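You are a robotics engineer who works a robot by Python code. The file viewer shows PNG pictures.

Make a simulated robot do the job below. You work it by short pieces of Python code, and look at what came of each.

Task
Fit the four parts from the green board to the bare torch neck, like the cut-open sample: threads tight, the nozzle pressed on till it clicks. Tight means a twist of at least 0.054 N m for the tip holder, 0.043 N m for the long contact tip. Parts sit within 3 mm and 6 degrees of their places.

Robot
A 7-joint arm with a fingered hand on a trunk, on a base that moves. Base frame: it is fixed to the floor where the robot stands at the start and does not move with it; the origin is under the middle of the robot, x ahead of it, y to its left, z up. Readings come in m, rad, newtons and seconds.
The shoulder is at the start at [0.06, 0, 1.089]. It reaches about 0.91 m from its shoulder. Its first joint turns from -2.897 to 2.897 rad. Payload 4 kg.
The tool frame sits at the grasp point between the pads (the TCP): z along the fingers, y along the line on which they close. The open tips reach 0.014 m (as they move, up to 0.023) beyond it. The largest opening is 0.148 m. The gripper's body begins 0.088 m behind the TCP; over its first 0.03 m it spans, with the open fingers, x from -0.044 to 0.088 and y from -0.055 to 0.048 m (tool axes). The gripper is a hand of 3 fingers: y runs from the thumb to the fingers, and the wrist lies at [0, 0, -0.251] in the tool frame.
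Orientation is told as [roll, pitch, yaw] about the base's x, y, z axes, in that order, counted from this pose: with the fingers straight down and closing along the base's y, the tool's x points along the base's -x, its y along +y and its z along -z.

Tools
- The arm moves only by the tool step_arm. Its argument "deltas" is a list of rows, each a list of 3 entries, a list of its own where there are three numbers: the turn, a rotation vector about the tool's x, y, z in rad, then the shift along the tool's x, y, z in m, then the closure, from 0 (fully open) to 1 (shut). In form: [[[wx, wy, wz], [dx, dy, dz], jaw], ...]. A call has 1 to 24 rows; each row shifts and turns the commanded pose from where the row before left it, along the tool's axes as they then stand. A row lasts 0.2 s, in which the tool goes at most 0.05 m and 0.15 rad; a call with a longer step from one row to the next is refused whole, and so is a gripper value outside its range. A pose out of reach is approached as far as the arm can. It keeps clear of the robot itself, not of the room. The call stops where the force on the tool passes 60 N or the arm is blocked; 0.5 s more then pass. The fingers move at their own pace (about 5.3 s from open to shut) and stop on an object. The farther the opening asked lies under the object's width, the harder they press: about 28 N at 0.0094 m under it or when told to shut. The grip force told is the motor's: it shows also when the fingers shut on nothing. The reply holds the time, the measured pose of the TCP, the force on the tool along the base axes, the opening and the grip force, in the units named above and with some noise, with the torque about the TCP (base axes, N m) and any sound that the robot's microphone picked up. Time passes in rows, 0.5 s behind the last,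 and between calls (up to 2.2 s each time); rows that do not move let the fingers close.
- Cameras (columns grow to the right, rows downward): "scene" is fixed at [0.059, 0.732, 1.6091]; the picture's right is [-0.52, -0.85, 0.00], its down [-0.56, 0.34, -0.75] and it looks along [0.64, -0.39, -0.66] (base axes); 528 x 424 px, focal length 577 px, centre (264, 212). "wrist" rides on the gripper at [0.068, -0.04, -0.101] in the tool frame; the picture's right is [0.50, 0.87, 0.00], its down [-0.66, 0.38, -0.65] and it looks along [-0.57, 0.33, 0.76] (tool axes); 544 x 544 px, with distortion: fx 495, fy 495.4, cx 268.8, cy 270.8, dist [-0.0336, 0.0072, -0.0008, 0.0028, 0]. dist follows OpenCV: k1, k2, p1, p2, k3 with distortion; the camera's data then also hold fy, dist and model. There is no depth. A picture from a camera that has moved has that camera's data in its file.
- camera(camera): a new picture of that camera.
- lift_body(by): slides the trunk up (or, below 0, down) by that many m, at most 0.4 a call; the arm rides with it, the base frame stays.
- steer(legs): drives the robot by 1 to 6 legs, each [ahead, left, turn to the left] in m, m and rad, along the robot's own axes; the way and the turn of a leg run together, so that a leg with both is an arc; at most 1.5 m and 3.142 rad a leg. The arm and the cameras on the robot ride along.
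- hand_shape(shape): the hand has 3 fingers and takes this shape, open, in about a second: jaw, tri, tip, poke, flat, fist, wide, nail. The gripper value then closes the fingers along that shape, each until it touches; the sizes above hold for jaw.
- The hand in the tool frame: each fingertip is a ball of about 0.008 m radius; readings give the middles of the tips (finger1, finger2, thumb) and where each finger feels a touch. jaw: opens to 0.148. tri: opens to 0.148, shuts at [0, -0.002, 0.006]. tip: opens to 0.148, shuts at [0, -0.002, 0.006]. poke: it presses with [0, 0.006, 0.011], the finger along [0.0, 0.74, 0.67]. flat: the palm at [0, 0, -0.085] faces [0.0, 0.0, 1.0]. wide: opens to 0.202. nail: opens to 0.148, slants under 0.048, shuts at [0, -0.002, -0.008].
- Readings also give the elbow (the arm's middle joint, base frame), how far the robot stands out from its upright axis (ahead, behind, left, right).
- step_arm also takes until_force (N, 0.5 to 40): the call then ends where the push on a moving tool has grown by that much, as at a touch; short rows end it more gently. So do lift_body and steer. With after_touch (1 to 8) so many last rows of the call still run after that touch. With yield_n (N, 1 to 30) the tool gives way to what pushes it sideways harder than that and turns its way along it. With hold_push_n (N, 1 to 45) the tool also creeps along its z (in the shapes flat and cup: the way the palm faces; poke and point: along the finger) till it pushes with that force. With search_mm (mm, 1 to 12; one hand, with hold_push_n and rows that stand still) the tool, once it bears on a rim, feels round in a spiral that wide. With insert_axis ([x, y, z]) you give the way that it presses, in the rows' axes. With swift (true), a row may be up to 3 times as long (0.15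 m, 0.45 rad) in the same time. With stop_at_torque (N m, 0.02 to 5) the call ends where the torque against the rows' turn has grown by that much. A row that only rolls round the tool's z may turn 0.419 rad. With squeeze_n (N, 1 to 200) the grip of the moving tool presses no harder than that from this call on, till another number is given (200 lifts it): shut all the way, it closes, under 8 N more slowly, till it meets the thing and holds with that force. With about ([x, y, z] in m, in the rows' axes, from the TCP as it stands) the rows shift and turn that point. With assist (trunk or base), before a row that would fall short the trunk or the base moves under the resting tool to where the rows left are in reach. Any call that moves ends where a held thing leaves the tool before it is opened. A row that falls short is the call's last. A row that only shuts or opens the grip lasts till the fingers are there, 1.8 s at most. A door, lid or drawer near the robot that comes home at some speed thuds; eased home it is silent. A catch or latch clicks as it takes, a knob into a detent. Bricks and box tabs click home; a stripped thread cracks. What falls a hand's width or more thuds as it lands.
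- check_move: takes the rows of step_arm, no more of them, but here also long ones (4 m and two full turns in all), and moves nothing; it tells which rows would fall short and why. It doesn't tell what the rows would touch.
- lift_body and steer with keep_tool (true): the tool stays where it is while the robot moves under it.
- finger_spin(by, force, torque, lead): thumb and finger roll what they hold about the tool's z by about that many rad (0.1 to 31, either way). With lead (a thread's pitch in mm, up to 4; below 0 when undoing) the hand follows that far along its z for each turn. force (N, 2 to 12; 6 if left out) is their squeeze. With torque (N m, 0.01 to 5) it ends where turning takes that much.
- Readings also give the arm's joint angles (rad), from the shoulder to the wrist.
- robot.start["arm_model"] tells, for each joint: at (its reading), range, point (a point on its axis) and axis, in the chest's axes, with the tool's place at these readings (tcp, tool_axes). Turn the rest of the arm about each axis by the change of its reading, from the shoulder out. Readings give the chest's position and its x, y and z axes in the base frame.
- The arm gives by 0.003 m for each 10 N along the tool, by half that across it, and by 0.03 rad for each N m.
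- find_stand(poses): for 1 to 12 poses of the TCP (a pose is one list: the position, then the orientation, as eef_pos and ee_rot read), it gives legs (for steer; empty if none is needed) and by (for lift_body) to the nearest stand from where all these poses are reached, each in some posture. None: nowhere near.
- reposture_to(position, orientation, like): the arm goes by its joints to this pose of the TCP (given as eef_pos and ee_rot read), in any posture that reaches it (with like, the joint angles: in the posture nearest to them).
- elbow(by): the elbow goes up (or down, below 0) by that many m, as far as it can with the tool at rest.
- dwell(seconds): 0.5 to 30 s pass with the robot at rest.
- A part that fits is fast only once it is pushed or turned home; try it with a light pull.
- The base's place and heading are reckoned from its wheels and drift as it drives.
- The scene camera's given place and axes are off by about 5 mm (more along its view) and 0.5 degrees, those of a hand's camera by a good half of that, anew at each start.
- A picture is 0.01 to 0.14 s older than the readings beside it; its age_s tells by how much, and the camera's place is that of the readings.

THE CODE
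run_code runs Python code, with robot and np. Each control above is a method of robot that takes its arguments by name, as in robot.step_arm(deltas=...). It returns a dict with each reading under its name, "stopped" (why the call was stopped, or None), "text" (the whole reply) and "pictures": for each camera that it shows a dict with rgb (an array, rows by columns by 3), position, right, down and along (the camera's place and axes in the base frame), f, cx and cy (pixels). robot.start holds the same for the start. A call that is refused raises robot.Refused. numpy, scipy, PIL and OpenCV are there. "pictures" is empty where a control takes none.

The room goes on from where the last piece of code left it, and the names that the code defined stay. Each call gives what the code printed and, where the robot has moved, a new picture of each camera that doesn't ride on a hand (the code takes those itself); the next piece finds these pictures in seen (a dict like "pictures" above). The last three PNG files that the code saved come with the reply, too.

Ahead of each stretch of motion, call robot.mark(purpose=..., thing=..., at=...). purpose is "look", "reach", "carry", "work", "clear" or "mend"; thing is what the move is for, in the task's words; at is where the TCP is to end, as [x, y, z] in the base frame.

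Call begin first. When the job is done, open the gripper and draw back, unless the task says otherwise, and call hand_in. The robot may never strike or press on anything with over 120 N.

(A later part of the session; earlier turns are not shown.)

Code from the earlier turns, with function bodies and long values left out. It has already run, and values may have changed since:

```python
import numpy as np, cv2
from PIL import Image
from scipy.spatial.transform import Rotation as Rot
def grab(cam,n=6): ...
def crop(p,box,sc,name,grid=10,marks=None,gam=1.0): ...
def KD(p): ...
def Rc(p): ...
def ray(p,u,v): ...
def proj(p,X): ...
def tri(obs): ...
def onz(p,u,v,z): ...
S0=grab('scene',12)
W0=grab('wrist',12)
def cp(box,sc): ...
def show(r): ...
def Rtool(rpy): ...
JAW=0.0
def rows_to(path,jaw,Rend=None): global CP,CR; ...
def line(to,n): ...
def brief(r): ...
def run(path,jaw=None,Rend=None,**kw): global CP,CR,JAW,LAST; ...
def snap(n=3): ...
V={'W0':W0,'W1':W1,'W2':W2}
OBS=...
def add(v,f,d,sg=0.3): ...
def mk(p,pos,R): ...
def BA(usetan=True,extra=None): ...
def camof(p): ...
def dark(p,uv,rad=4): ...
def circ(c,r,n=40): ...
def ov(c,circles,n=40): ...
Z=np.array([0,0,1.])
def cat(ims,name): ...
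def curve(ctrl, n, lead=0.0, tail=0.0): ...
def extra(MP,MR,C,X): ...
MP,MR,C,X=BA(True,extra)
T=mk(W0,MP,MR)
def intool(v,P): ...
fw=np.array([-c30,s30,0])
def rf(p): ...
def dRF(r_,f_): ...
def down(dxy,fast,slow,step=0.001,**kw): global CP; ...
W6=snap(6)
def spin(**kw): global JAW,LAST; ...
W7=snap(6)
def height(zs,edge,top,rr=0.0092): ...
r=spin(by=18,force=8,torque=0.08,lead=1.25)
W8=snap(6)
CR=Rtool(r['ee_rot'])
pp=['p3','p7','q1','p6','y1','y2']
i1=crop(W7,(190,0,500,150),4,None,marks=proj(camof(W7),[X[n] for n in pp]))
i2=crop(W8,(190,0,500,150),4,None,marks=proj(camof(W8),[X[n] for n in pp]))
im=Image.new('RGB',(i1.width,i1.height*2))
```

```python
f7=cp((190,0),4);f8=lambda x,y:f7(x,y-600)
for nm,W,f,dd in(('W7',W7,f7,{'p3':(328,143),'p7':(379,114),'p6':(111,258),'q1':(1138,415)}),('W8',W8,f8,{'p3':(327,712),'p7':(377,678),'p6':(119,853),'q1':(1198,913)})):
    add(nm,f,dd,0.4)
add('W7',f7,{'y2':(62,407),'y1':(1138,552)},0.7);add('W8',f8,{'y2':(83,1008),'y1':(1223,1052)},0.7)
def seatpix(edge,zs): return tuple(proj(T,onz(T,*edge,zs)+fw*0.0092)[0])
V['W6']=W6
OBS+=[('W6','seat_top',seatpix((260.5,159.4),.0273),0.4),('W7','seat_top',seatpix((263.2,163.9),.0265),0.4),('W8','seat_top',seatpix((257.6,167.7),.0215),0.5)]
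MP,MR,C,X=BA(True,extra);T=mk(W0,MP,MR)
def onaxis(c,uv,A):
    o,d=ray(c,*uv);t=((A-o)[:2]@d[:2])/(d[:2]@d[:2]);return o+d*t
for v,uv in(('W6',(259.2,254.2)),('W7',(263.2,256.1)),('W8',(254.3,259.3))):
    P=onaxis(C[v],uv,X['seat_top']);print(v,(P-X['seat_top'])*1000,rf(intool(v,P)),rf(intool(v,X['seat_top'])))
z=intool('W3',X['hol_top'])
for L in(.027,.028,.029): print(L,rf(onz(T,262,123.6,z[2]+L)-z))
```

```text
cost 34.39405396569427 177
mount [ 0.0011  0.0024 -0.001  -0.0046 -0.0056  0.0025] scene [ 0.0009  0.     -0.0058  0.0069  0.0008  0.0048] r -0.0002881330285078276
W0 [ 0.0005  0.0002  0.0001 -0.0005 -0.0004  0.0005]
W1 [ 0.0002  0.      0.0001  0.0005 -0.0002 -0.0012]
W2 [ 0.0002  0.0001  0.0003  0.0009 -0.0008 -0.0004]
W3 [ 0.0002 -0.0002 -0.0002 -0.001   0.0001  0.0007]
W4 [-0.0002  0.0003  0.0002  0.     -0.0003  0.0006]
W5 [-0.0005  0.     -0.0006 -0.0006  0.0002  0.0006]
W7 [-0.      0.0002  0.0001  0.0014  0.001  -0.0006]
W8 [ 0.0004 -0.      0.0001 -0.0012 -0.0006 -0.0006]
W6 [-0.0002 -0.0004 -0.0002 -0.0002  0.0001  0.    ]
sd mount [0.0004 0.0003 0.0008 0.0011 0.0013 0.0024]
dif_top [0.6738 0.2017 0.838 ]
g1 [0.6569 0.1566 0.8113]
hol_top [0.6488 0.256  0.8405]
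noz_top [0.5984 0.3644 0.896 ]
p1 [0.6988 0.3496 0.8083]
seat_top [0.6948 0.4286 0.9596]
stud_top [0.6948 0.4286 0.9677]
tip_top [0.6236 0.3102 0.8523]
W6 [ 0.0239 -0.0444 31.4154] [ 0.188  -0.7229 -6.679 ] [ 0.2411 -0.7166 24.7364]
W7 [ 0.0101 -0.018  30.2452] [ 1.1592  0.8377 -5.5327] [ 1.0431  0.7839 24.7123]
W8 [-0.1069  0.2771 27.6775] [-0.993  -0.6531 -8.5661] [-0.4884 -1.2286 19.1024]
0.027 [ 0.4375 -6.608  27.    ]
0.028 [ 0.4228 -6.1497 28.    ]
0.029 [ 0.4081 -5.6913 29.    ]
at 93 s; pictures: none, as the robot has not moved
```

```python
def toolpose(v):
    R=Rc(C[v])@MR.T;return C[v]['position']-R@MP,R
CP,CR=toolpose('W8');print(CP)
N=X['seat_top'].copy()
robot.mark(purpose='work',thing='tip holder',at=[N[0],N[1],0.9795])
def meanT(n=8):
    rs=[robot.dwell(seconds=0.5) for i in range(n)]
    t=np.array([q['wrist_torque'] for q in rs]);print('Tz',t[:,2],'mean',t.mean(0),'F',np.mean([q['mean force'] for q in rs],0),'grip',rs[-1]['grasp_force'])
    return t.mean(0)
tg=np.array([N[0],N[1],0.9795])
rows,p,R=rows_to(np.array([tg,tg,tg]),[JAW,1,1],None)
rows[0][0]=Rot.from_matrix(CR.T@Rtool([0,0,3.041])).as_rotvec().tolist()
rows+=[[[0,0,0.03],[0,0,0],1]]*16
r=robot.step_arm(deltas=rows,squeeze_n=16,stop_at_torque=0.07);LAST=r;brief(r)
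CP=tg;CR=Rtool([0,0,r['ee_rot'][2]]);JAW=1
meanT(6)
W9=snap(6);crop(W9,(190,100,330,280),7,'b.png',gam=0.8)
```

```text
[0.6944 0.4277 0.9787]
time_s: 97.9
eef_pos: [0.6935, 0.4292, 0.979]
ee_rot: [0.001, 0.005, 2.565]
contact_force: [1.6, -3.5, 0.5]
wrist_torque: [-0.04, -0.01, 0.06]
opening: 0.0127
grasp_force: 16.0
fingertips: [[0.0109, 0.001, 0.0034], [-0.003, 0.0093, 0.0043], [-0.0003, -0.0131, 0.0037]]
touch: [[0.0049, 0.001, 0.0037], [-0.0025, 0.0041, 0.0047], [0.0002, -0.0081, 0.0037]]
joint angles: [-0.953, 0.604, -0.534, 1.538, 0.326, 1.089, 2.492]
joints allow a turn about the tool's z of: [0.873, -6.283]
chest position: [0.2122, 0.149, 1.0888]
Tz [0.09 0.08 0.09 0.11 0.09 0.09] mean [-0.0117  0.0033  0.0917] F [ 1.365  -4.4083 -0.0567] grip 15.9
cam [0.7737 0.4233 1.0794] cam-cmd [ 0.0789 -0.0053  0.0999] [-0.0511 -0.9987  0.0019] [-0.6493  0.0319 -0.7598]
at 101 s; pictures: scene, b.png
```

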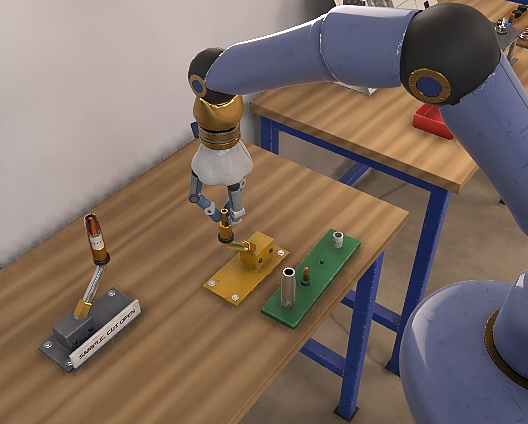

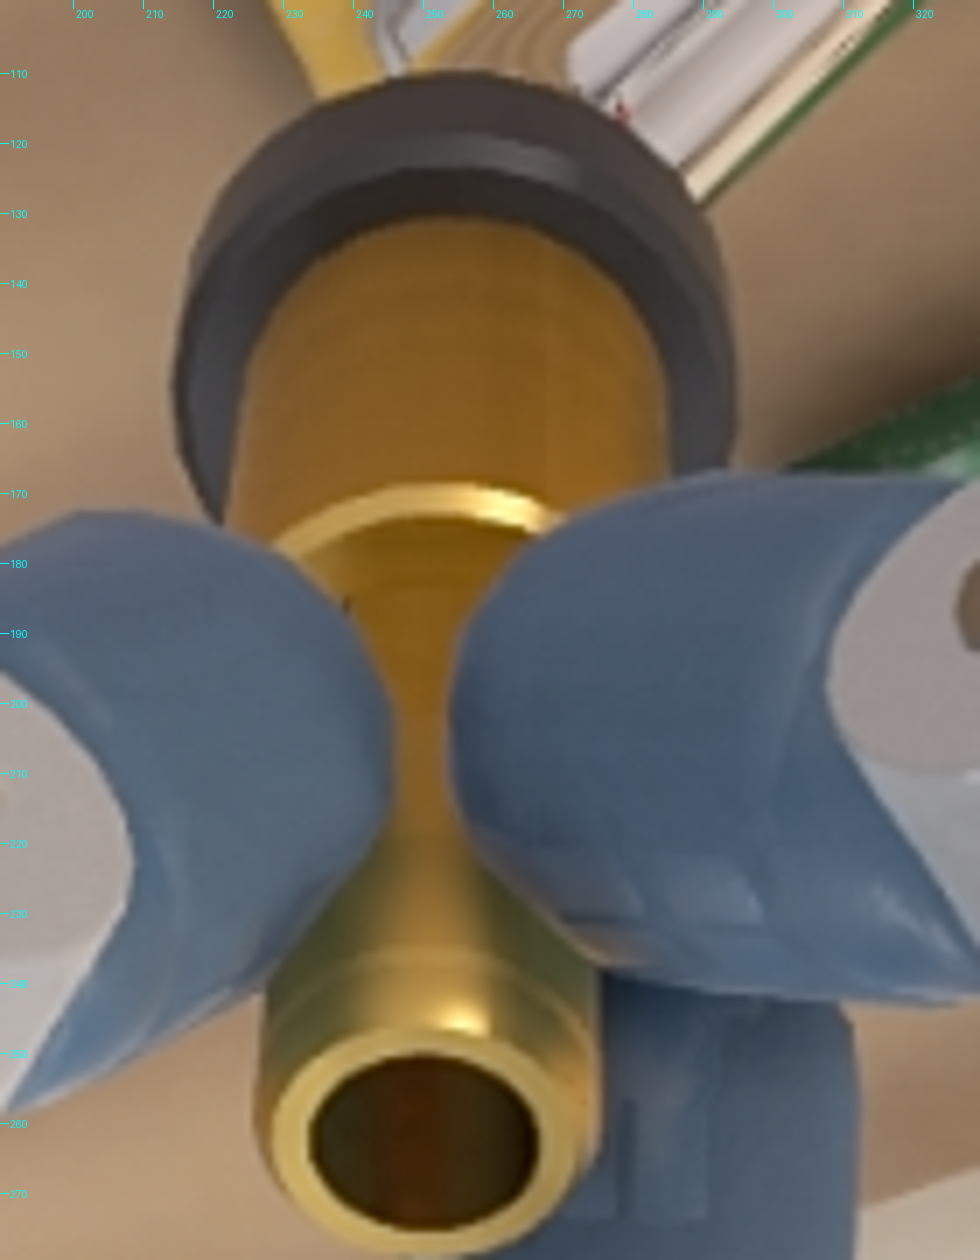

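```python
D=X['dif_top'].copy()
robot.mark(purpose='clear',thing='tip holder',at=[N[0],N[1],1.015])
p0=CP.copy()
r=run(np.vstack([[p0],line(p0+Z*0.035,4)]),jaw=0.76)
robot.mark(purpose='reach',thing='gas diffuser',at=[D[0],D[1],0.835])
path=curve([[0.69,0.40,1.04],[D[0],D[1],1.02],[D[0],D[1],0.868]],23,tail=0.02)
Re=Rtool([0,0,-1.7]);rows=rows_to(path,0.76,Re)[0]
print(np.sum([q[0] for q in rows],0),max(np.linalg.norm(q[0]) for q in rows))
ck=robot.check_move(deltas=rows)['text'];print(ck)
if 'every row' in ck:
    r=run(path,Rend=Re)
    W10=snap(6);cs=[(D,.009),(D,.0065),(D-Z*.026,.009)];crop(W10,(0,0,544,544),2,'a.png',grid=50);crop(W10,(180,100,340,260),8,'b.png',marks=ov(camof(W10),cs))
```

```text
cmd [0.6948 0.4286 1.0145]
time_s: 104.2
eef_pos: [0.6935, 0.4282, 1.0158]
ee_rot: [0.001, 0.006, 2.565]
contact_force: [0.2, -0.1, -0.7]
wrist_torque: [-0.03, -0.03, -0.01]
opening: 0.0358
grasp_force: 0.1
fingertips: [[0.0215, 0.0124, 0.0065], [-0.0225, 0.0127, 0.0052], [0.0007, -0.0253, 0.0055]]
joint angles: [-0.96, 0.564, -0.548, 1.482, 0.302, 1.178, 2.513]
joints allow a turn about the tool's z of: [0.873, -6.283]
chest position: [0.2118, 0.1493, 1.0888]
[ 0.      0.     -2.0182] 0.13773454686007874
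every row is in reach
fingertips at the last pose, as now bent (base frame): [[0.688, 0.222, 0.863], [0.682, 0.178, 0.864], [0.647, 0.205, 0.863]]
cmd [0.6738 0.2017 0.868 ]
time_s: 109.2
eef_pos: [0.6716, 0.2013, 0.8688]
ee_rot: [0.003, 0.0, -1.702]
contact_force: [-0.1, 0.4, -1.1]
wrist_torque: [-0.05, -0.03, -0.01]
opening: 0.0359
grasp_force: 0.1
fingertips: [[0.0215, 0.0124, 0.0065], [-0.0225, 0.0127, 0.0052], [0.0007, -0.0253, 0.0055]]
joint angles: [-0.279, 0.504, -0.178, 2.051, 0.152, 0.593, 0.131]
joints allow a turn about the tool's z of: [3.665, -4.189]
chest position: [0.2117, 0.1492, 1.0888]
cam [0.6424 0.2749 0.9693] cam-cmd [-0.0314  0.0732  0.1013] [0.9246 0.3808 0.0032] [ 0.2519 -0.6055 -0.7549]
at 109 s; pictures: scene, a.png, b.png
```

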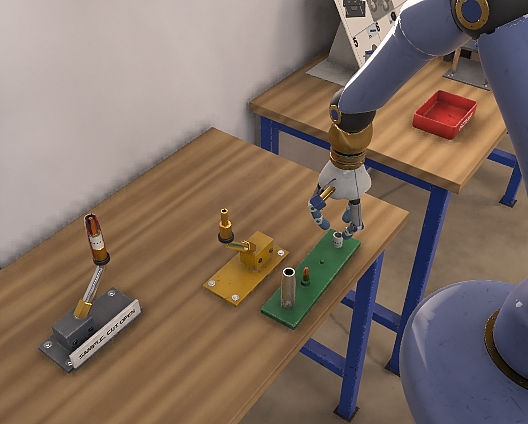

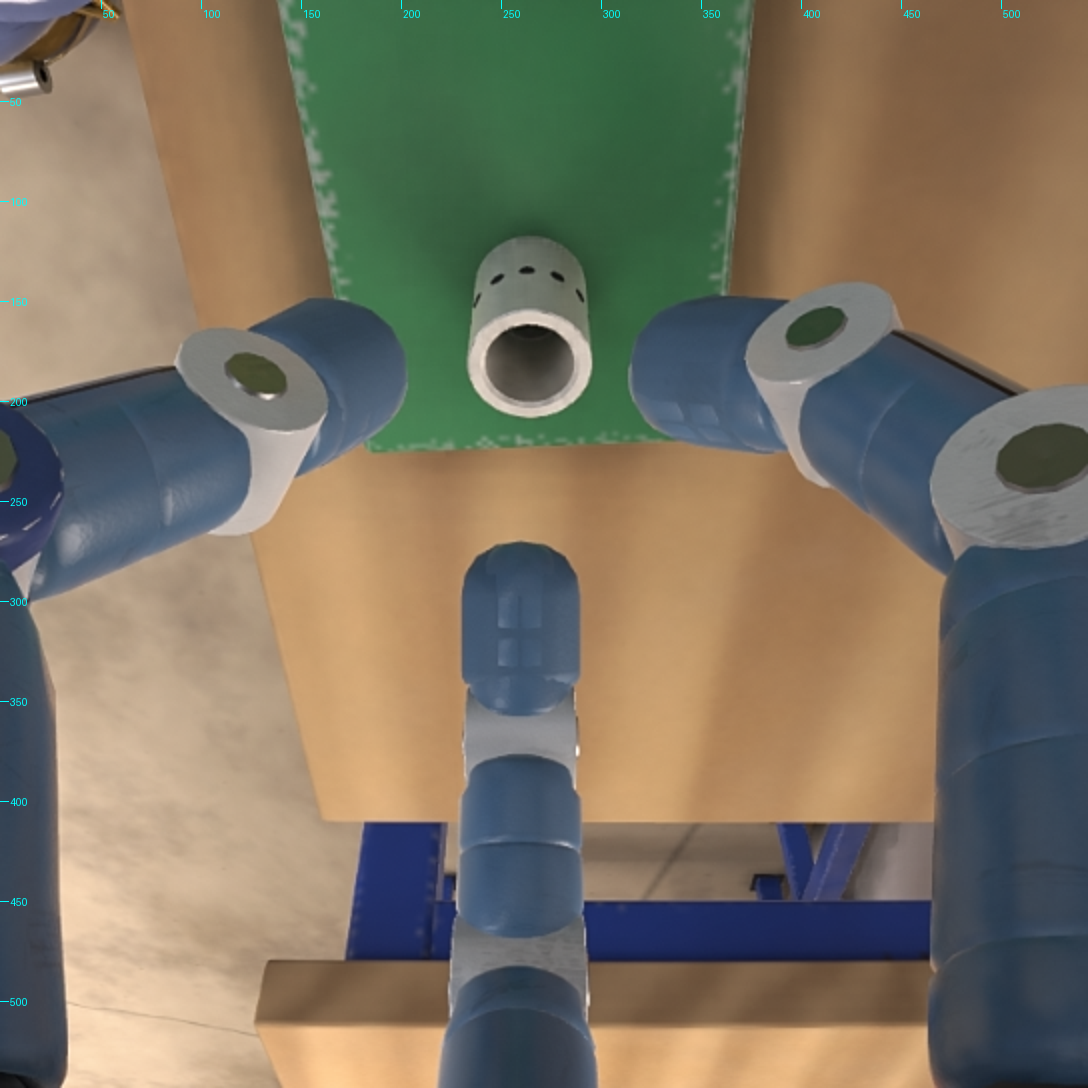

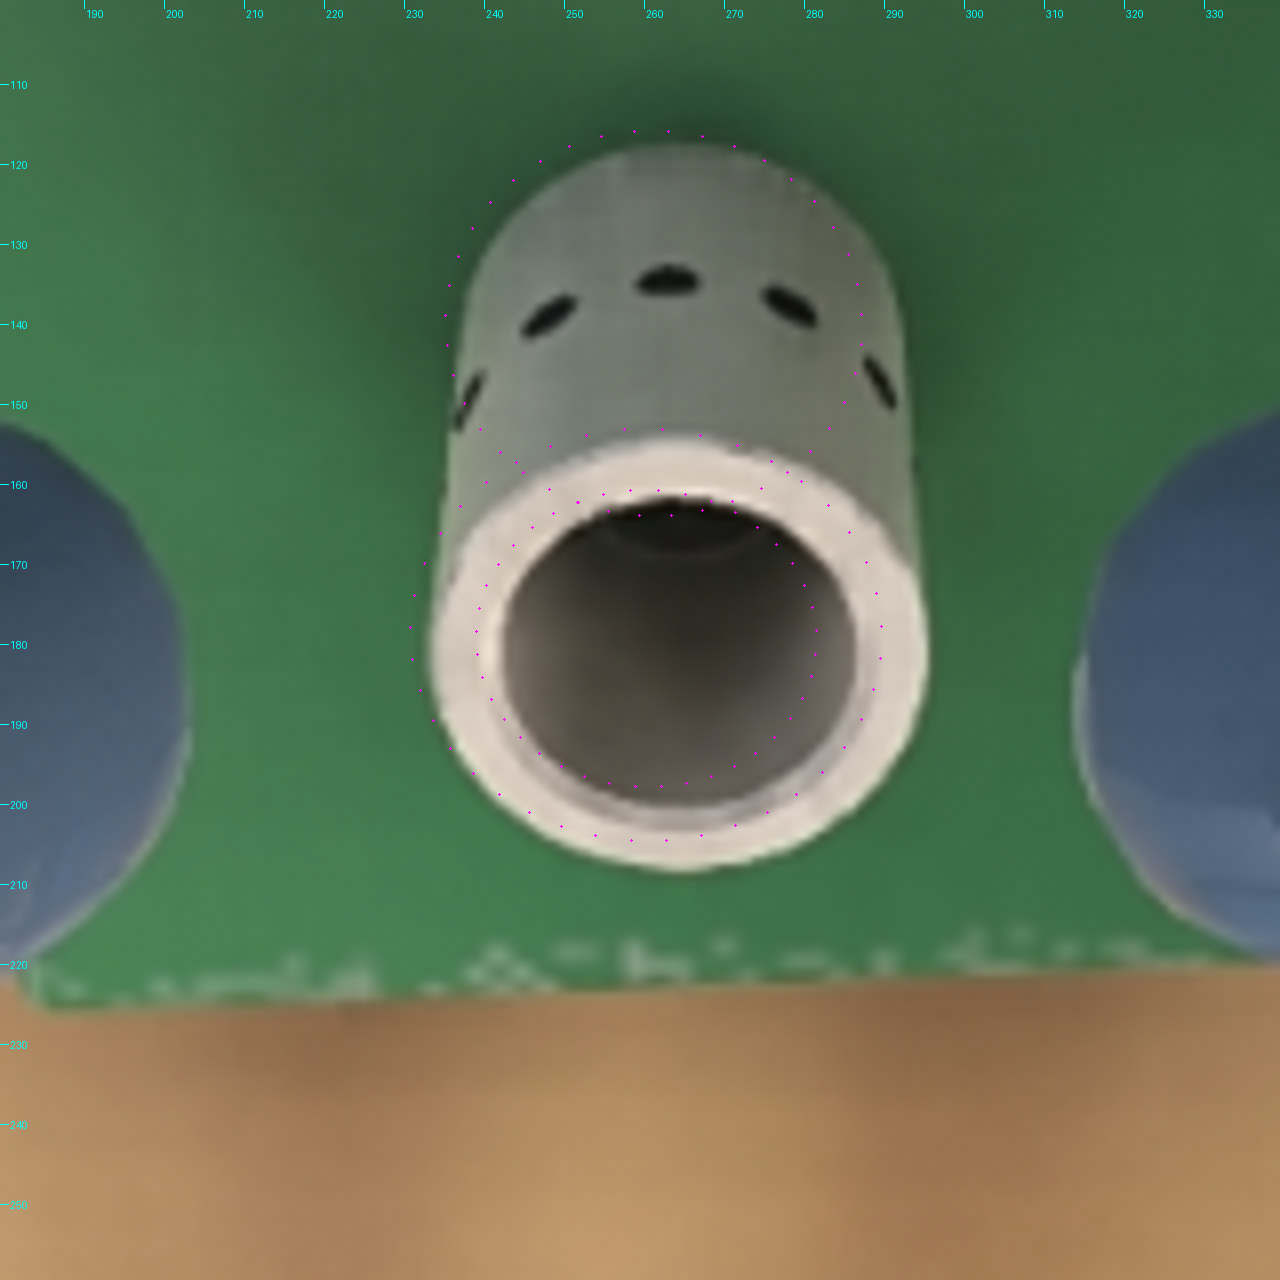

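```python
def resync(P,uv,z=None):
    global CP
    if z is not None: CP[2]=z
    q=onz(T,*uv,CP[2]-P[2]);new=P-CR@q;print('offset rf',rf(q),'resync by',(new-CP)*1000);CP=new
resync(D,(264.5,181.2),0.8683)
W10['cmd']=CP.copy()
tg=np.array([D[0],D[1],0.834])
r=run(np.vstack([line(tg,6),[tg]*3]),jaw=[0.81]*7+[1,1],squeeze_n=9)
W11=snap(5);cs=[(D,.0095),(D,.0067),(D-Z*.0255,.0095)]
crop(W11,(180,140,340,300),8,'b.png',marks=ov(camof(W11),cs))
```

```text
offset rf [ 1.2827  0.659  30.3492] resync by [-1.4374  0.1156  0.    ]
cmd [0.6738 0.2017 0.834 ]
time_s: 112.0
eef_pos: [0.6732, 0.2018, 0.8332]
ee_rot: [0.001, 0.001, -1.706]
contact_force: [-0.4, 0.2, 0.1]
mean force: [-0.07, -0.19, 0.01]
wrist_torque: [-0.01, 0.0, 0.02]
opening: 0.0155
grasp_force: 8.9
fingertips: [[0.0141, 0.0068, 0.0044], [-0.0132, 0.0069, 0.0063], [0.0001, -0.014, 0.0052]]
touch: [[0.0083, 0.0062, 0.0058], [-0.0084, 0.0056, 0.0065], [-0.0004, -0.0083, 0.0049]]
joint angles: [-0.258, 0.59, -0.154, 2.049, 0.176, 0.511, 0.113]
joints allow a turn about the tool's z of: [3.665, -4.189]
chest position: [0.2118, 0.1492, 1.0888]
cam [0.6438 0.273  0.9348] cam-cmd [-0.03    0.0713  0.1008] [0.9253 0.3791 0.0019] [ 0.2494 -0.605  -0.7562]
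at 112 s; pictures: scene, b.png
```

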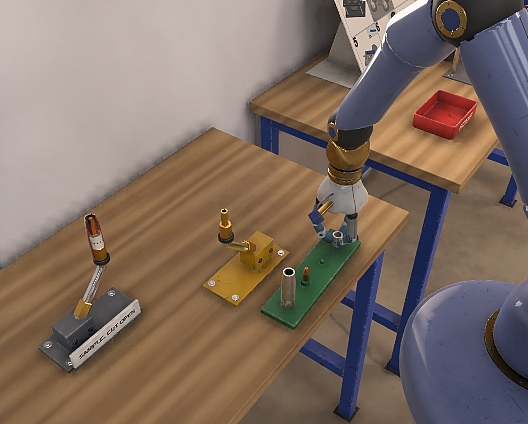

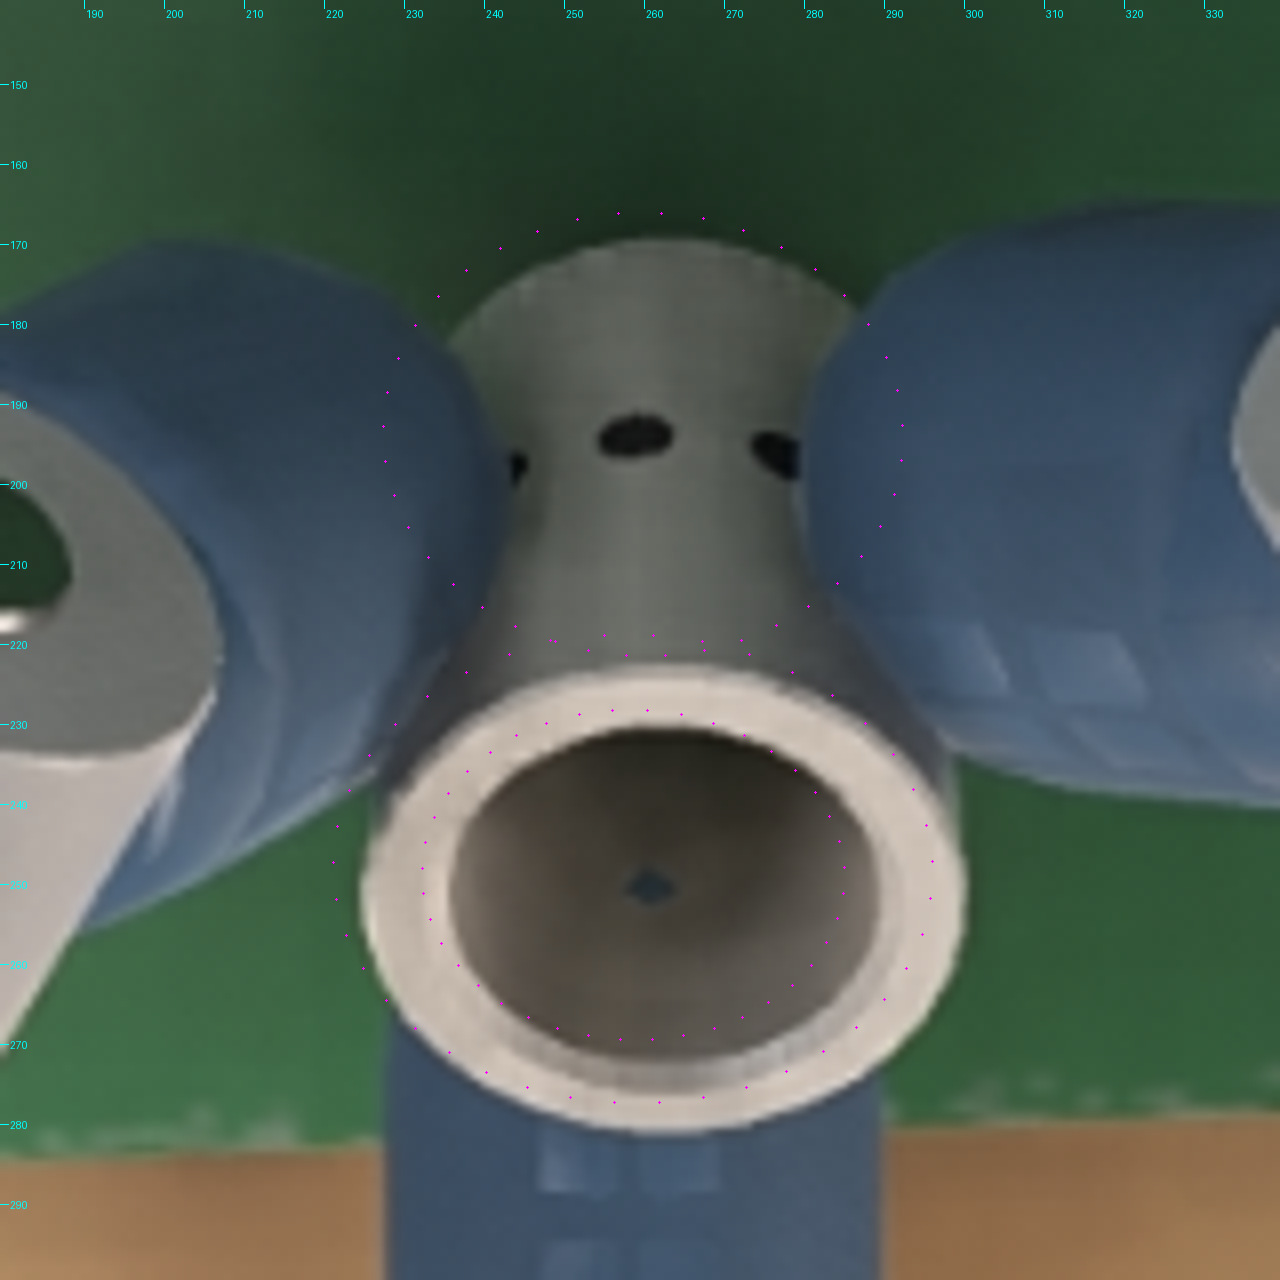

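```python
robot.mark(purpose='carry',thing='gas diffuser',at=[N[0],N[1],0.981])
path=curve([[D[0],D[1],1.0],[0.68,0.32,1.06],[N[0],N[1],1.033]],22,lead=0.03)
Re=Rtool([0,0,0]);rows=rows_to(path,1,Re)[0]
ck=robot.check_move(deltas=rows)['text'];print(ck)
H=N+Z*0.0278
cs2=[(N,.0092),(N-Z*.025,.01),(H,.004),(H,.0055)]
if 'every row' in ck:
    r=run(path,Rend=Re)
    W12=snap(6);crop(W12,(190,50,330,290),6,'b.png',marks=ov(camof(W12),cs2),gam=.8)
```

```text
every row is in reach
fingertips at the last pose, as now bent (base frame): [[0.681, 0.435, 1.028], [0.708, 0.435, 1.028], [0.695, 0.414, 1.028]]
cmd [0.6948 0.4286 1.033 ]
time_s: 116.8
eef_pos: [0.6949, 0.4286, 1.0325]
ee_rot: [-0.001, 0.0, -0.005]
contact_force: [0.7, -0.3, 0.0]
wrist_torque: [0.02, 0.04, 0.0]
opening: 0.0153
grasp_force: 9.2
fingertips: [[0.014, 0.0087, 0.0053], [-0.0134, 0.0075, 0.0045], [0.0002, -0.0135, 0.0055]]
touch: [[0.0085, 0.0057, 0.0048], [-0.0085, 0.006, 0.0041], [-0.0001, -0.0089, 0.0054]]
joint angles: [-0.407, 0.51, 0.251, 1.445, -0.131, 1.203, -0.89]
joints allow a turn about the tool's z of: [4.712, -2.618]
chest position: [0.2119, 0.1494, 1.0888]
cam [0.6277 0.3885 1.1339] cam-cmd [-0.0671 -0.0401  0.1009] [-0.4961  0.8683  0.    ] [ 0.5686  0.3248 -0.7557]
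at 117 s; pictures: scene, b.png
```

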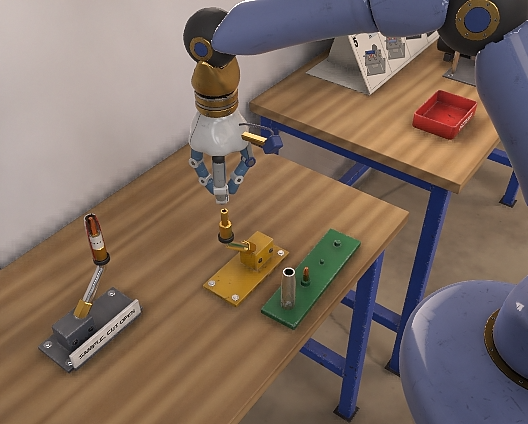

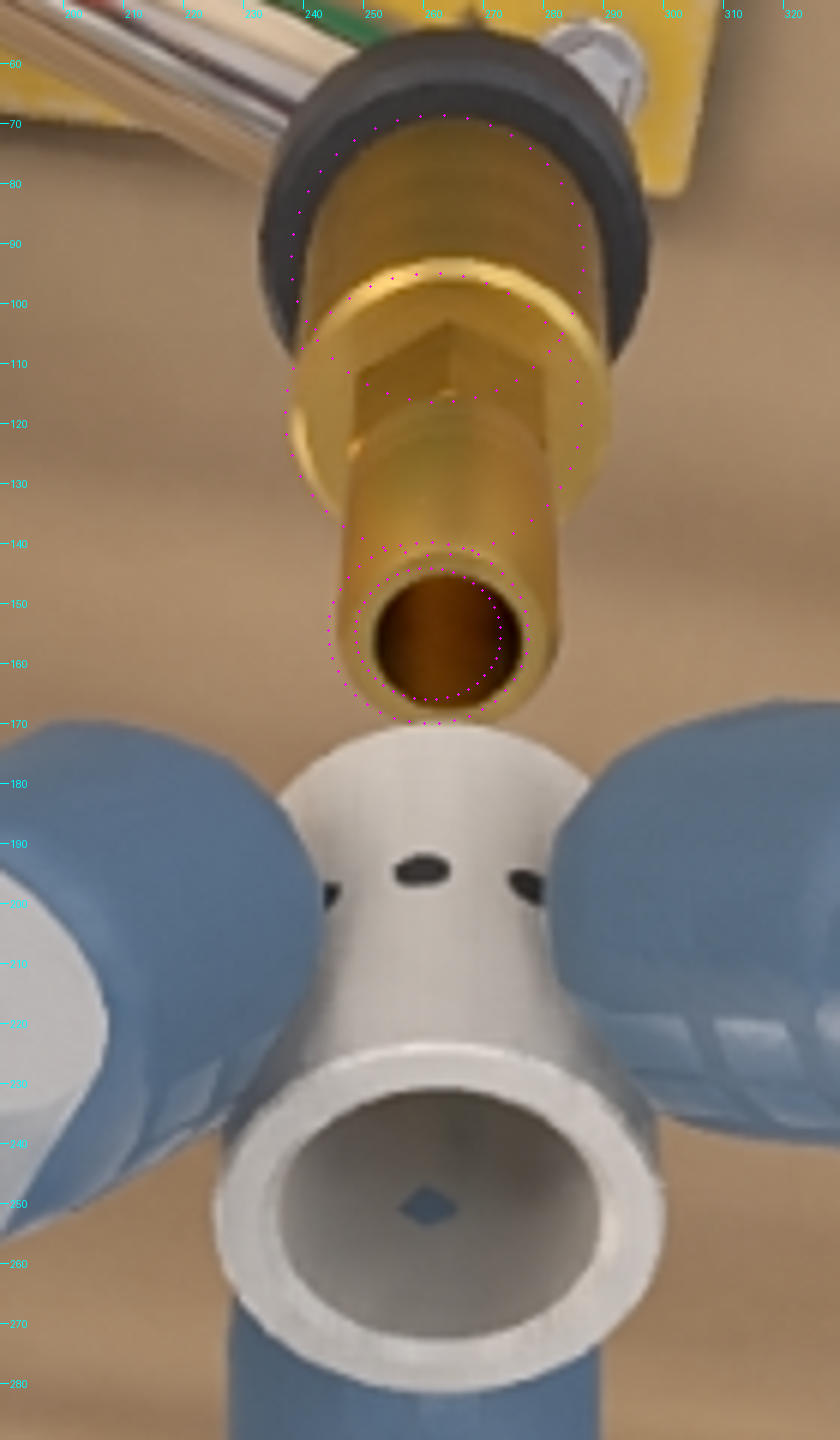

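```python
a=rf(onz(T,264.1,156.4,CP[2]-H[2]))
t_=rf(onz(T,262.7,251.8,-0.004));b_=rf(onz(T,262.3,170,0.0215)+fw*0.0095)
print('holder',a,'dif top',t_,'dif bottom',b_)
dd=a-(0.7*b_+0.3*t_);print(dd)
if np.abs(dd[:2]).max()<1.5:
    p0=CP.copy();dxy=dRF(dd[0],dd[1])
    zs=[5,10,15,19,22,24,26,28,31,35,39,42,45,47,49,50,51,52,53,54]
    path=np.array([p0+dxy*min(1,(i+1)/3)-Z*z/1000 for i,z in enumerate(zs)])
    r=run(path,until_force=3)
    if r['stopped']: CP[2]=r['eef_pos'][2]
    W13=snap(6);crop(W13,(190,90,330,300),6,'b.png',marks=ov(camof(W13),cs2),gam=.8)
```

```text
holder [ 1.0601  0.3906 45.5787] dif top [ 1.022   0.6839 -4.    ] dif bottom [ 0.7805  1.2251 21.5   ]
[ 0.2071 -0.6722 31.7287]
cmd [0.6942 0.4284 0.979 ]
time_s: 121.6
eef_pos: [0.6955, 0.428, 0.9806]
ee_rot: [0.002, -0.004, -0.007]
contact_force: [-1.1, 0.1, 2.4]
wrist_torque: [0.03, -0.03, 0.01]
opening: 0.0152
grasp_force: 8.7
fingertips: [[0.014, 0.0087, 0.0053], [-0.0132, 0.0075, 0.0066], [0.0002, -0.0135, 0.0055]]
touch: [[0.0083, 0.0053, 0.0045], [-0.0085, 0.0055, 0.0061], [-0.0002, -0.0077, 0.0045]]
joint angles: [-0.433, 0.557, 0.208, 1.531, -0.124, 1.065, -0.892]
joints allow a turn about the tool's z of: [4.712, -2.618]
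chest position: [0.2117, 0.1492, 1.0889]
stopped in row 20: the force on the tool changed by as much as was asked; the commanded pose now lies on the row's line, as far along as the tool got
cam [0.6276 0.3872 1.082 ] cam-cmd [-0.0666 -0.0412  0.1014] [-0.4943  0.8693  0.0006] [ 0.5691  0.3241 -0.7556]
at 122 s; pictures: scene, b.png
```

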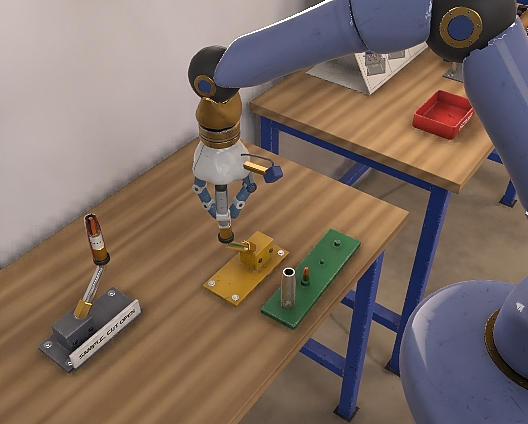

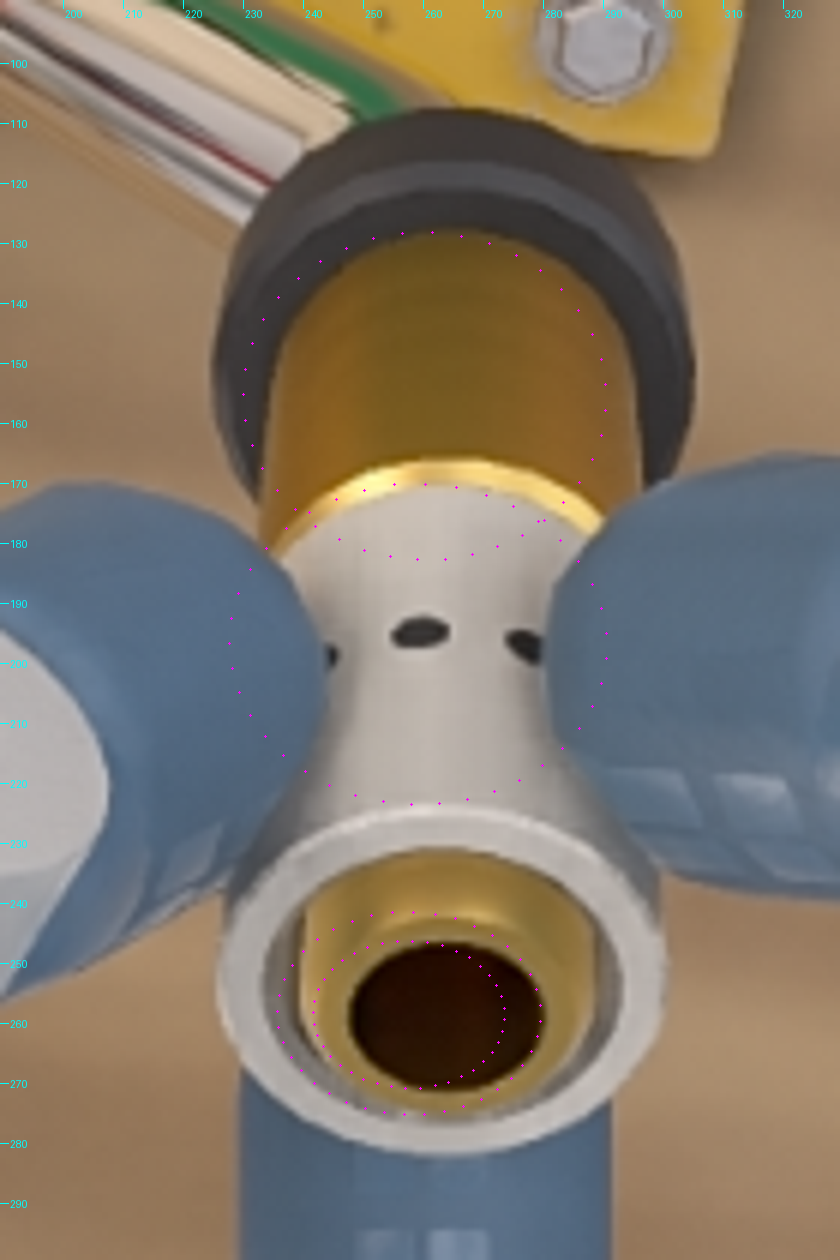

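```python
resync(H,(263.9,258.9),0.9805)
TP=X['tip_top'].copy()
robot.mark(purpose='clear',thing='gas diffuser',at=[N[0],N[1],1.015])
p0=CP.copy()
r=run(np.vstack([[p0],line(p0+Z*0.035,4)]),jaw=0.8)
robot.mark(purpose='reach',thing='contact tip',at=[TP[0],TP[1],0.838])
path=curve([[0.675,0.395,1.03],[TP[0],TP[1],1.03],[TP[0],TP[1],0.880]],14,tail=0.04)
Re=Rtool([0,0,0.41]);rows=rows_to(path,0.82,Re)[0]
ck=robot.check_move(deltas=rows)['text'];print(ck)
if 'every row' in ck:
    r=run(path,jaw=0.83,Rend=Re)
    W14=snap(8);cs=[(TP,.003),(TP-Z*.012,.005),(TP-Z*.033,.005),(TP-Z*.033,.009)];crop(W14,(0,0,544,544),2,'a.png',grid=50);crop(W14,(200,90,320,220),9,'b.png',marks=ov(camof(W14),cs),gam=.7)
```

```text
offset rf [ 1.3469  0.5996 -6.9213] resync by [ 0.8398 -1.3096  0.    ]
cmd [0.695  0.4271 1.0155]
time_s: 123.9
eef_pos: [0.6943, 0.4291, 1.0151]
ee_rot: [0.002, -0.004, -0.007]
contact_force: [0.5, 0.2, -0.3]
wrist_torque: [-0.01, 0.0, 0.01]
opening: 0.0305
grasp_force: 0.0
fingertips: [[0.0202, 0.0115, 0.0056], [-0.0202, 0.012, 0.0063], [0.0006, -0.0222, 0.0062]]
joint angles: [-0.429, 0.518, 0.216, 1.48, -0.115, 1.152, -0.899]
joints allow a turn about the tool's z of: [4.712, -2.618]
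chest position: [0.2118, 0.1493, 1.0889]
every row is in reach
fingertips at the last pose, as now bent (base frame): [[0.6, 0.313, 0.874], [0.637, 0.33, 0.874], [0.632, 0.291, 0.874]]
cmd [0.6236 0.3102 0.88  ]
time_s: 127.1
eef_pos: [0.6232, 0.3104, 0.8803]
ee_rot: [-0.002, -0.002, 0.404]
contact_force: [-0.1, 0.7, -0.8]
wrist_torque: [0.0, 0.0, -0.03]
opening: 0.0253
grasp_force: 0.0
fingertips: [[0.0164, 0.0098, 0.0056], [-0.0174, 0.0098, 0.0052], [0.0007, -0.0213, 0.0062]]
joint angles: [-0.232, 0.447, 0.234, 2.11, -0.185, 0.6, -1.375]
joints allow a turn about the tool's z of: [5.585, -2.443]
chest position: [0.2118, 0.1492, 1.0889]
cam [0.5754 0.2475 0.9801] cam-cmd [-0.0482 -0.0627  0.1001] [-0.7996  0.6006 -0.004 ] [ 0.3947  0.5204 -0.7573]
at 127 s; pictures: scene, a.png, b.png
```

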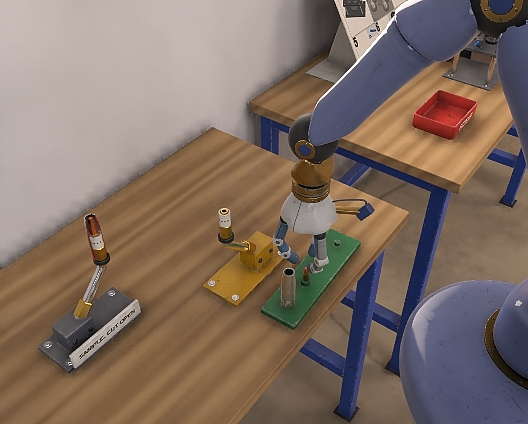

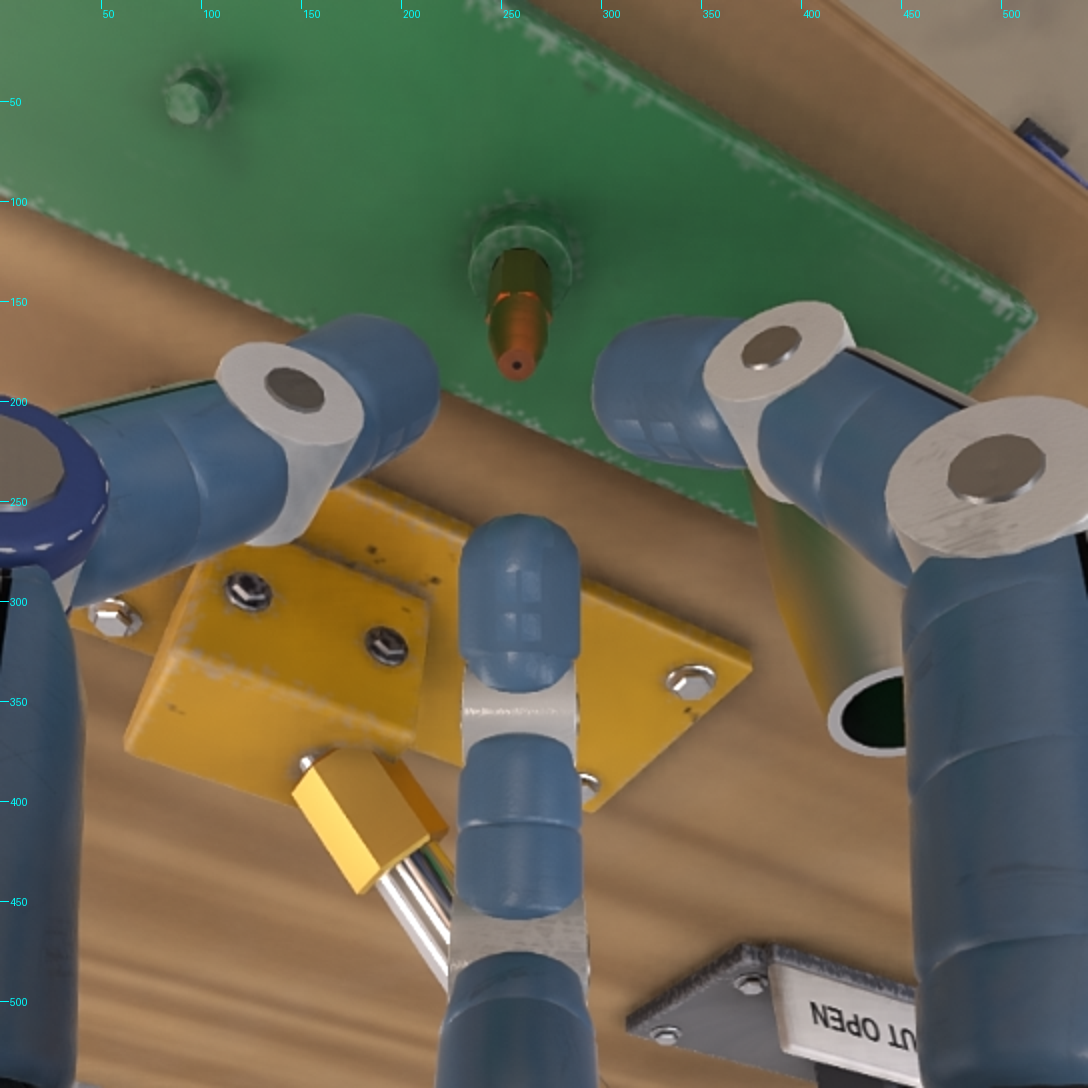

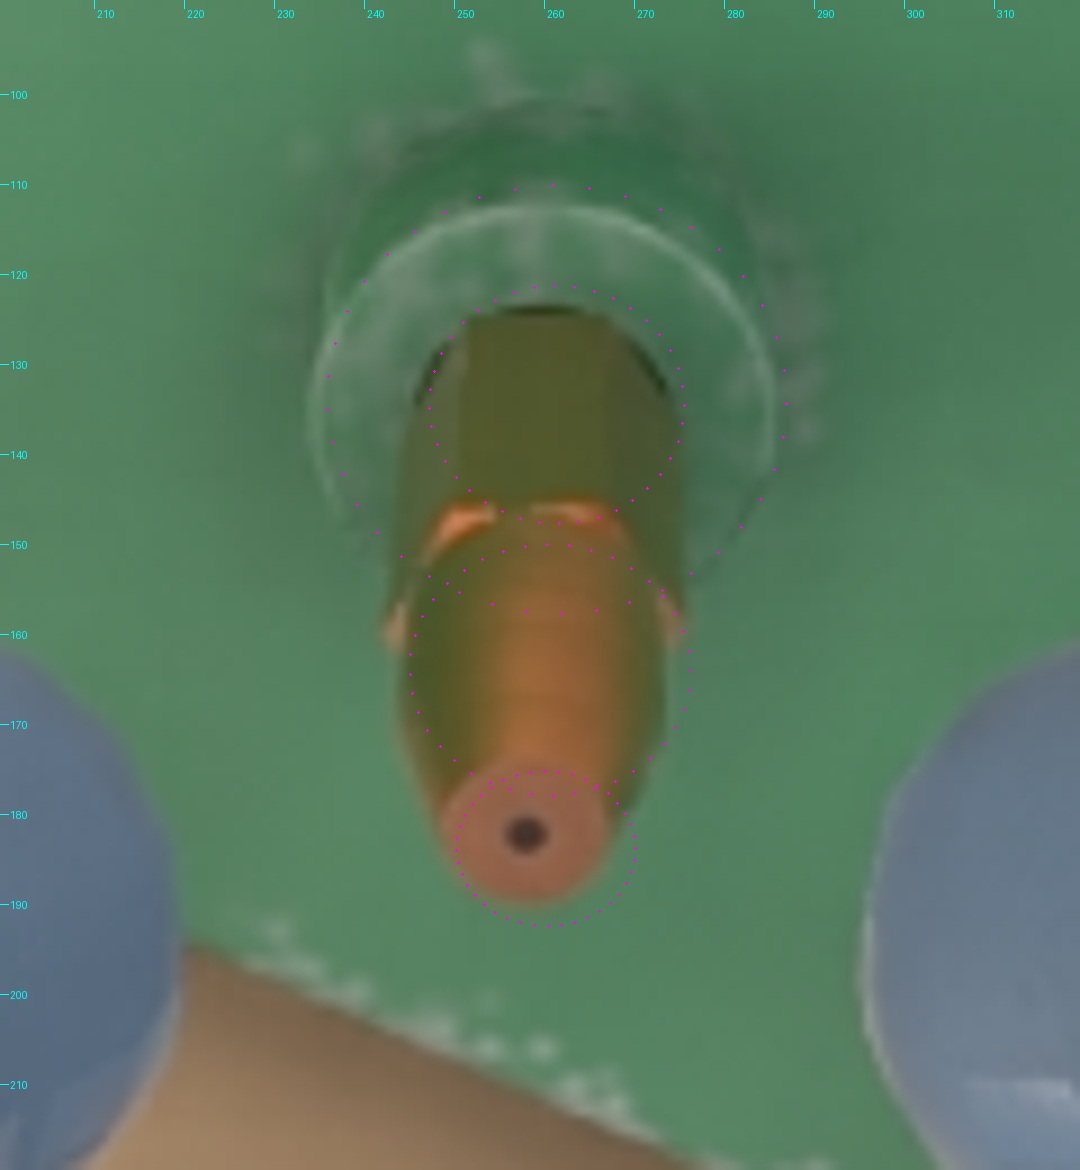

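```python
c=camof(W14);V['W14']=W14
for n in['p1','p2','q1','p6']:
    uv=proj(c,X[n])[0];d=dark(W14,uv+[-1,-1],4);print(n,uv,np.round(d,1));OBS.append(('W14',n,d,0.4))
OBS.append(('W14','tip_top',(257.9,182.2),0.3))
MP,MR,C,X=BA(True,extra);T=mk(W0,MP,MR)
TP=X['tip_top'].copy();print(toolpose('W14')[0],rf(intool('W14',TP)))
fb=CR@fw
for nm,uv,rr in(('shoulder',(259.5,124.4),.0046),('hex top',(258.5,145.6),.0046),('boss top',(260,112.5),.009),('boss bottom',(260,101),.009)):
    print(nm,onaxis(C['W14'],uv,TP-fb*rr))
NZ=X['noz_top'].copy()
cs=[(NZ,.009),(NZ,.0075),(NZ-Z*.025,.012),(NZ-Z*.084,.012)]
cat([crop(W14,(360,220,480,400),5,None,marks=ov(C['W14'],cs)),crop(W0,(310,215,365,305),10,None,marks=ov(C['W0'],cs)),crop(S0,(275,262,302,312),18,None,marks=ov(C['S'],cs))],'a.png')
```

```text
p1 [185.147  275.8656] [185.7 274.6]
p2 [216.488  290.9564] [217.  289.7]
q1 [ 85.2228 354.6915] [ 85.7 353.4]
p6 [342.1993 355.95  ] [343.2 354.7]
cost 39.78050713467225 187
mount [ 0.0011  0.0025 -0.001  -0.0041 -0.0055  0.0027] scene [ 0.0008 -0.0006 -0.0054  0.0069  0.0014  0.0058] r -0.00028991494359282996
W0 [ 0.0007 -0.0001  0.0002 -0.0002 -0.0001  0.0016]
W1 [ 0.0002  0.      0.0001  0.0006 -0.0001 -0.0009]
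W2 [ 0.0003 -0.      0.0002  0.0014 -0.0005  0.0007]
W3 [ 0.0002 -0.0003 -0.0003 -0.0012  0.0005  0.0016]
W4 [-0.0003  0.0002  0.0001 -0.0001 -0.0002  0.0007]
W5 [-0.0005 -0.     -0.0007 -0.0003  0.0003  0.0008]
W7 [ 0.      0.0002  0.0001  0.0012  0.0009 -0.0005]
W8 [ 0.0004 -0.      0.0001 -0.0014 -0.0006 -0.0005]
W6 [-0.0003 -0.0005 -0.0003 -0.0002  0.0001  0.    ]
W14 [-0.0002  0.0004  0.0003 -0.0006 -0.002  -0.0041]
sd mount [0.0004 0.0003 0.0008 0.0011 0.0013 0.0024]
dif_top [0.674  0.2016 0.8378]
g1 [0.6571 0.1565 0.8112]
hol_top [0.6489 0.2559 0.8404]
noz_top [0.5984 0.3642 0.8959]
p1 [0.6988 0.3496 0.8081]
seat_top [0.6948 0.4286 0.9595]
stud_top [0.6948 0.4286 0.9677]
tip_top [0.6238 0.31   0.8522]
[0.6235 0.3106 0.8803] [-0.6099 -0.313  28.1322]
shoulder [0.6211 0.3063 0.822 ]
hex top [0.6211 0.3062 0.8376]
boss top [0.6183 0.3029 0.8224]
boss bottom [0.6184 0.3028 0.8127]
at 127 s; pictures: a.png
```

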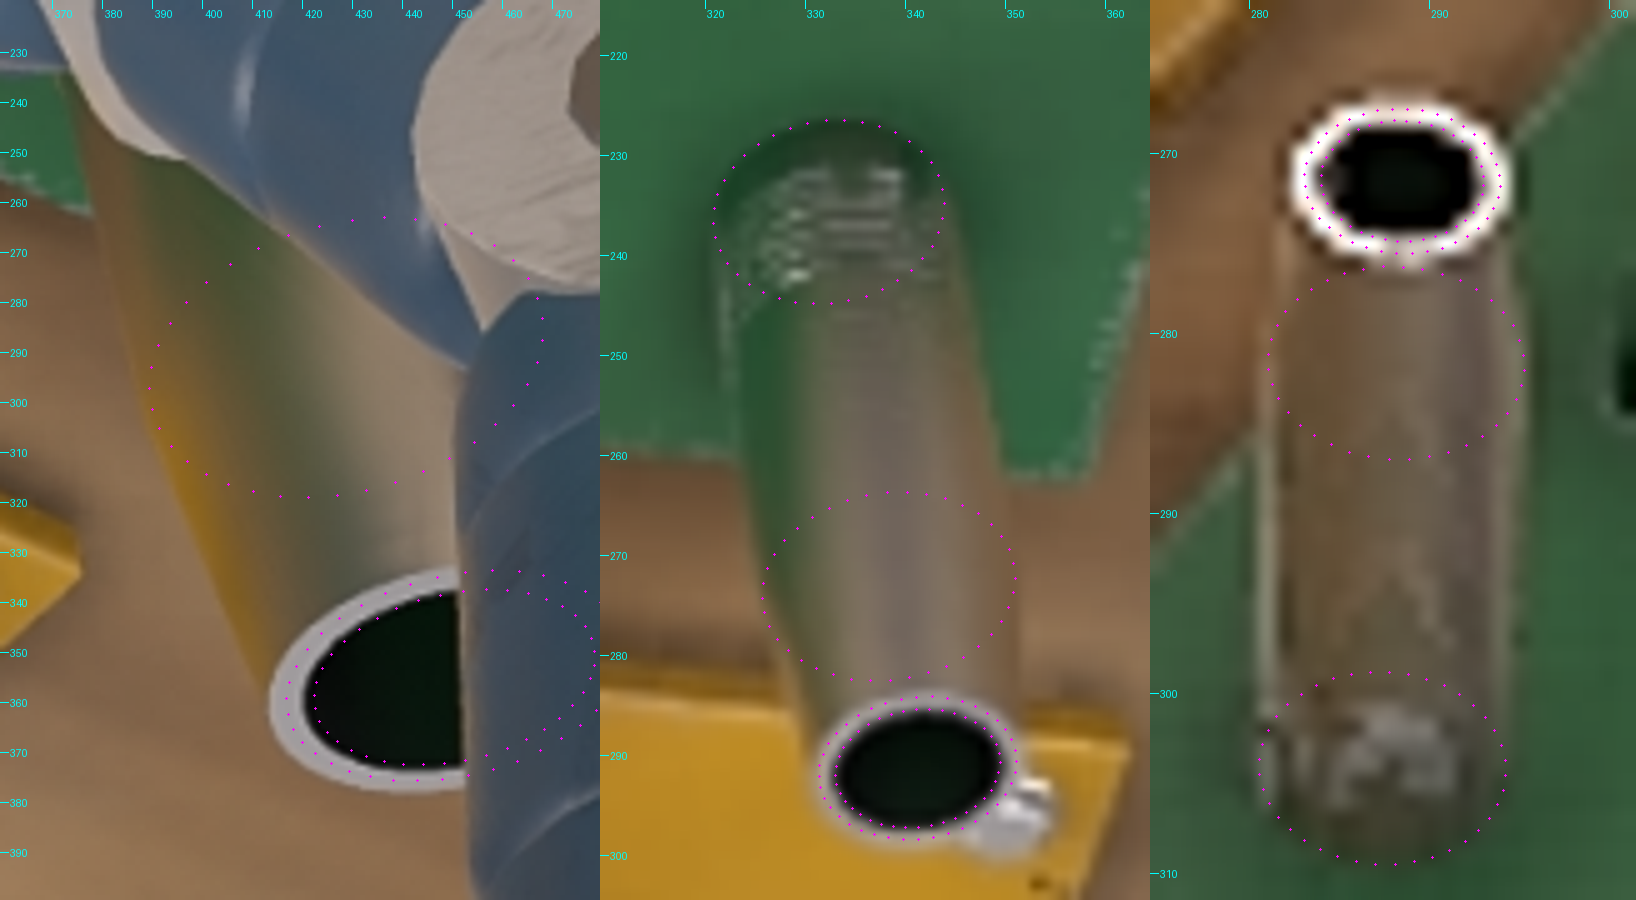

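```python
CP=toolpose('W14')[0];CR=Rtool([0,0,0.405]);N=X['seat_top'].copy();H=N+Z*.028
tg=np.array([TP[0],TP[1],0.8395])-dRF(0.3,0.0)
r=run(np.vstack([line(tg,6),[tg]*3]),jaw=[0.87]*7+[1,1],squeeze_n=10)
W15=snap(6);cs=[(TP,.0028),(TP-Z*.0146,.0046),(TP-Z*.0302,.0046),(TP-Z*.030,.009)]
crop(W15,(190,140,330,310),7,'b.png',marks=ov(camof(W15),cs),gam=.7)
```

```text
cmd [0.6241 0.3098 0.8395]
time_s: 129.9
eef_pos: [0.6231, 0.3106, 0.8385]
ee_rot: [-0.002, -0.002, 0.404]
contact_force: [-0.9, 0.7, 0.0]
mean force: [-0.32, 0.19, 0.01]
wrist_torque: [0.01, 0.03, 0.0]
opening: 0.0076
grasp_force: 10.2
fingertips: [[0.0086, 0.0049, 0.0062], [-0.0093, 0.005, 0.0056], [-0.0003, -0.0129, 0.0057]]
touch: [[0.0048, 0.0007, 0.0059], [-0.0039, 0.0017, 0.0059], [-0.0007, -0.0064, 0.0045]]
joint angles: [-0.258, 0.548, 0.201, 2.119, -0.229, 0.492, -1.34]
joints allow a turn about the tool's z of: [5.585, -2.443]
chest position: [0.2117, 0.1493, 1.0889]
cam [0.5761 0.2468 0.9395] cam-cmd [-0.048 -0.063  0.1  ] [-0.7987  0.6017 -0.0034] [ 0.3963  0.5217 -0.7556]
at 130 s; pictures: scene, b.png
```

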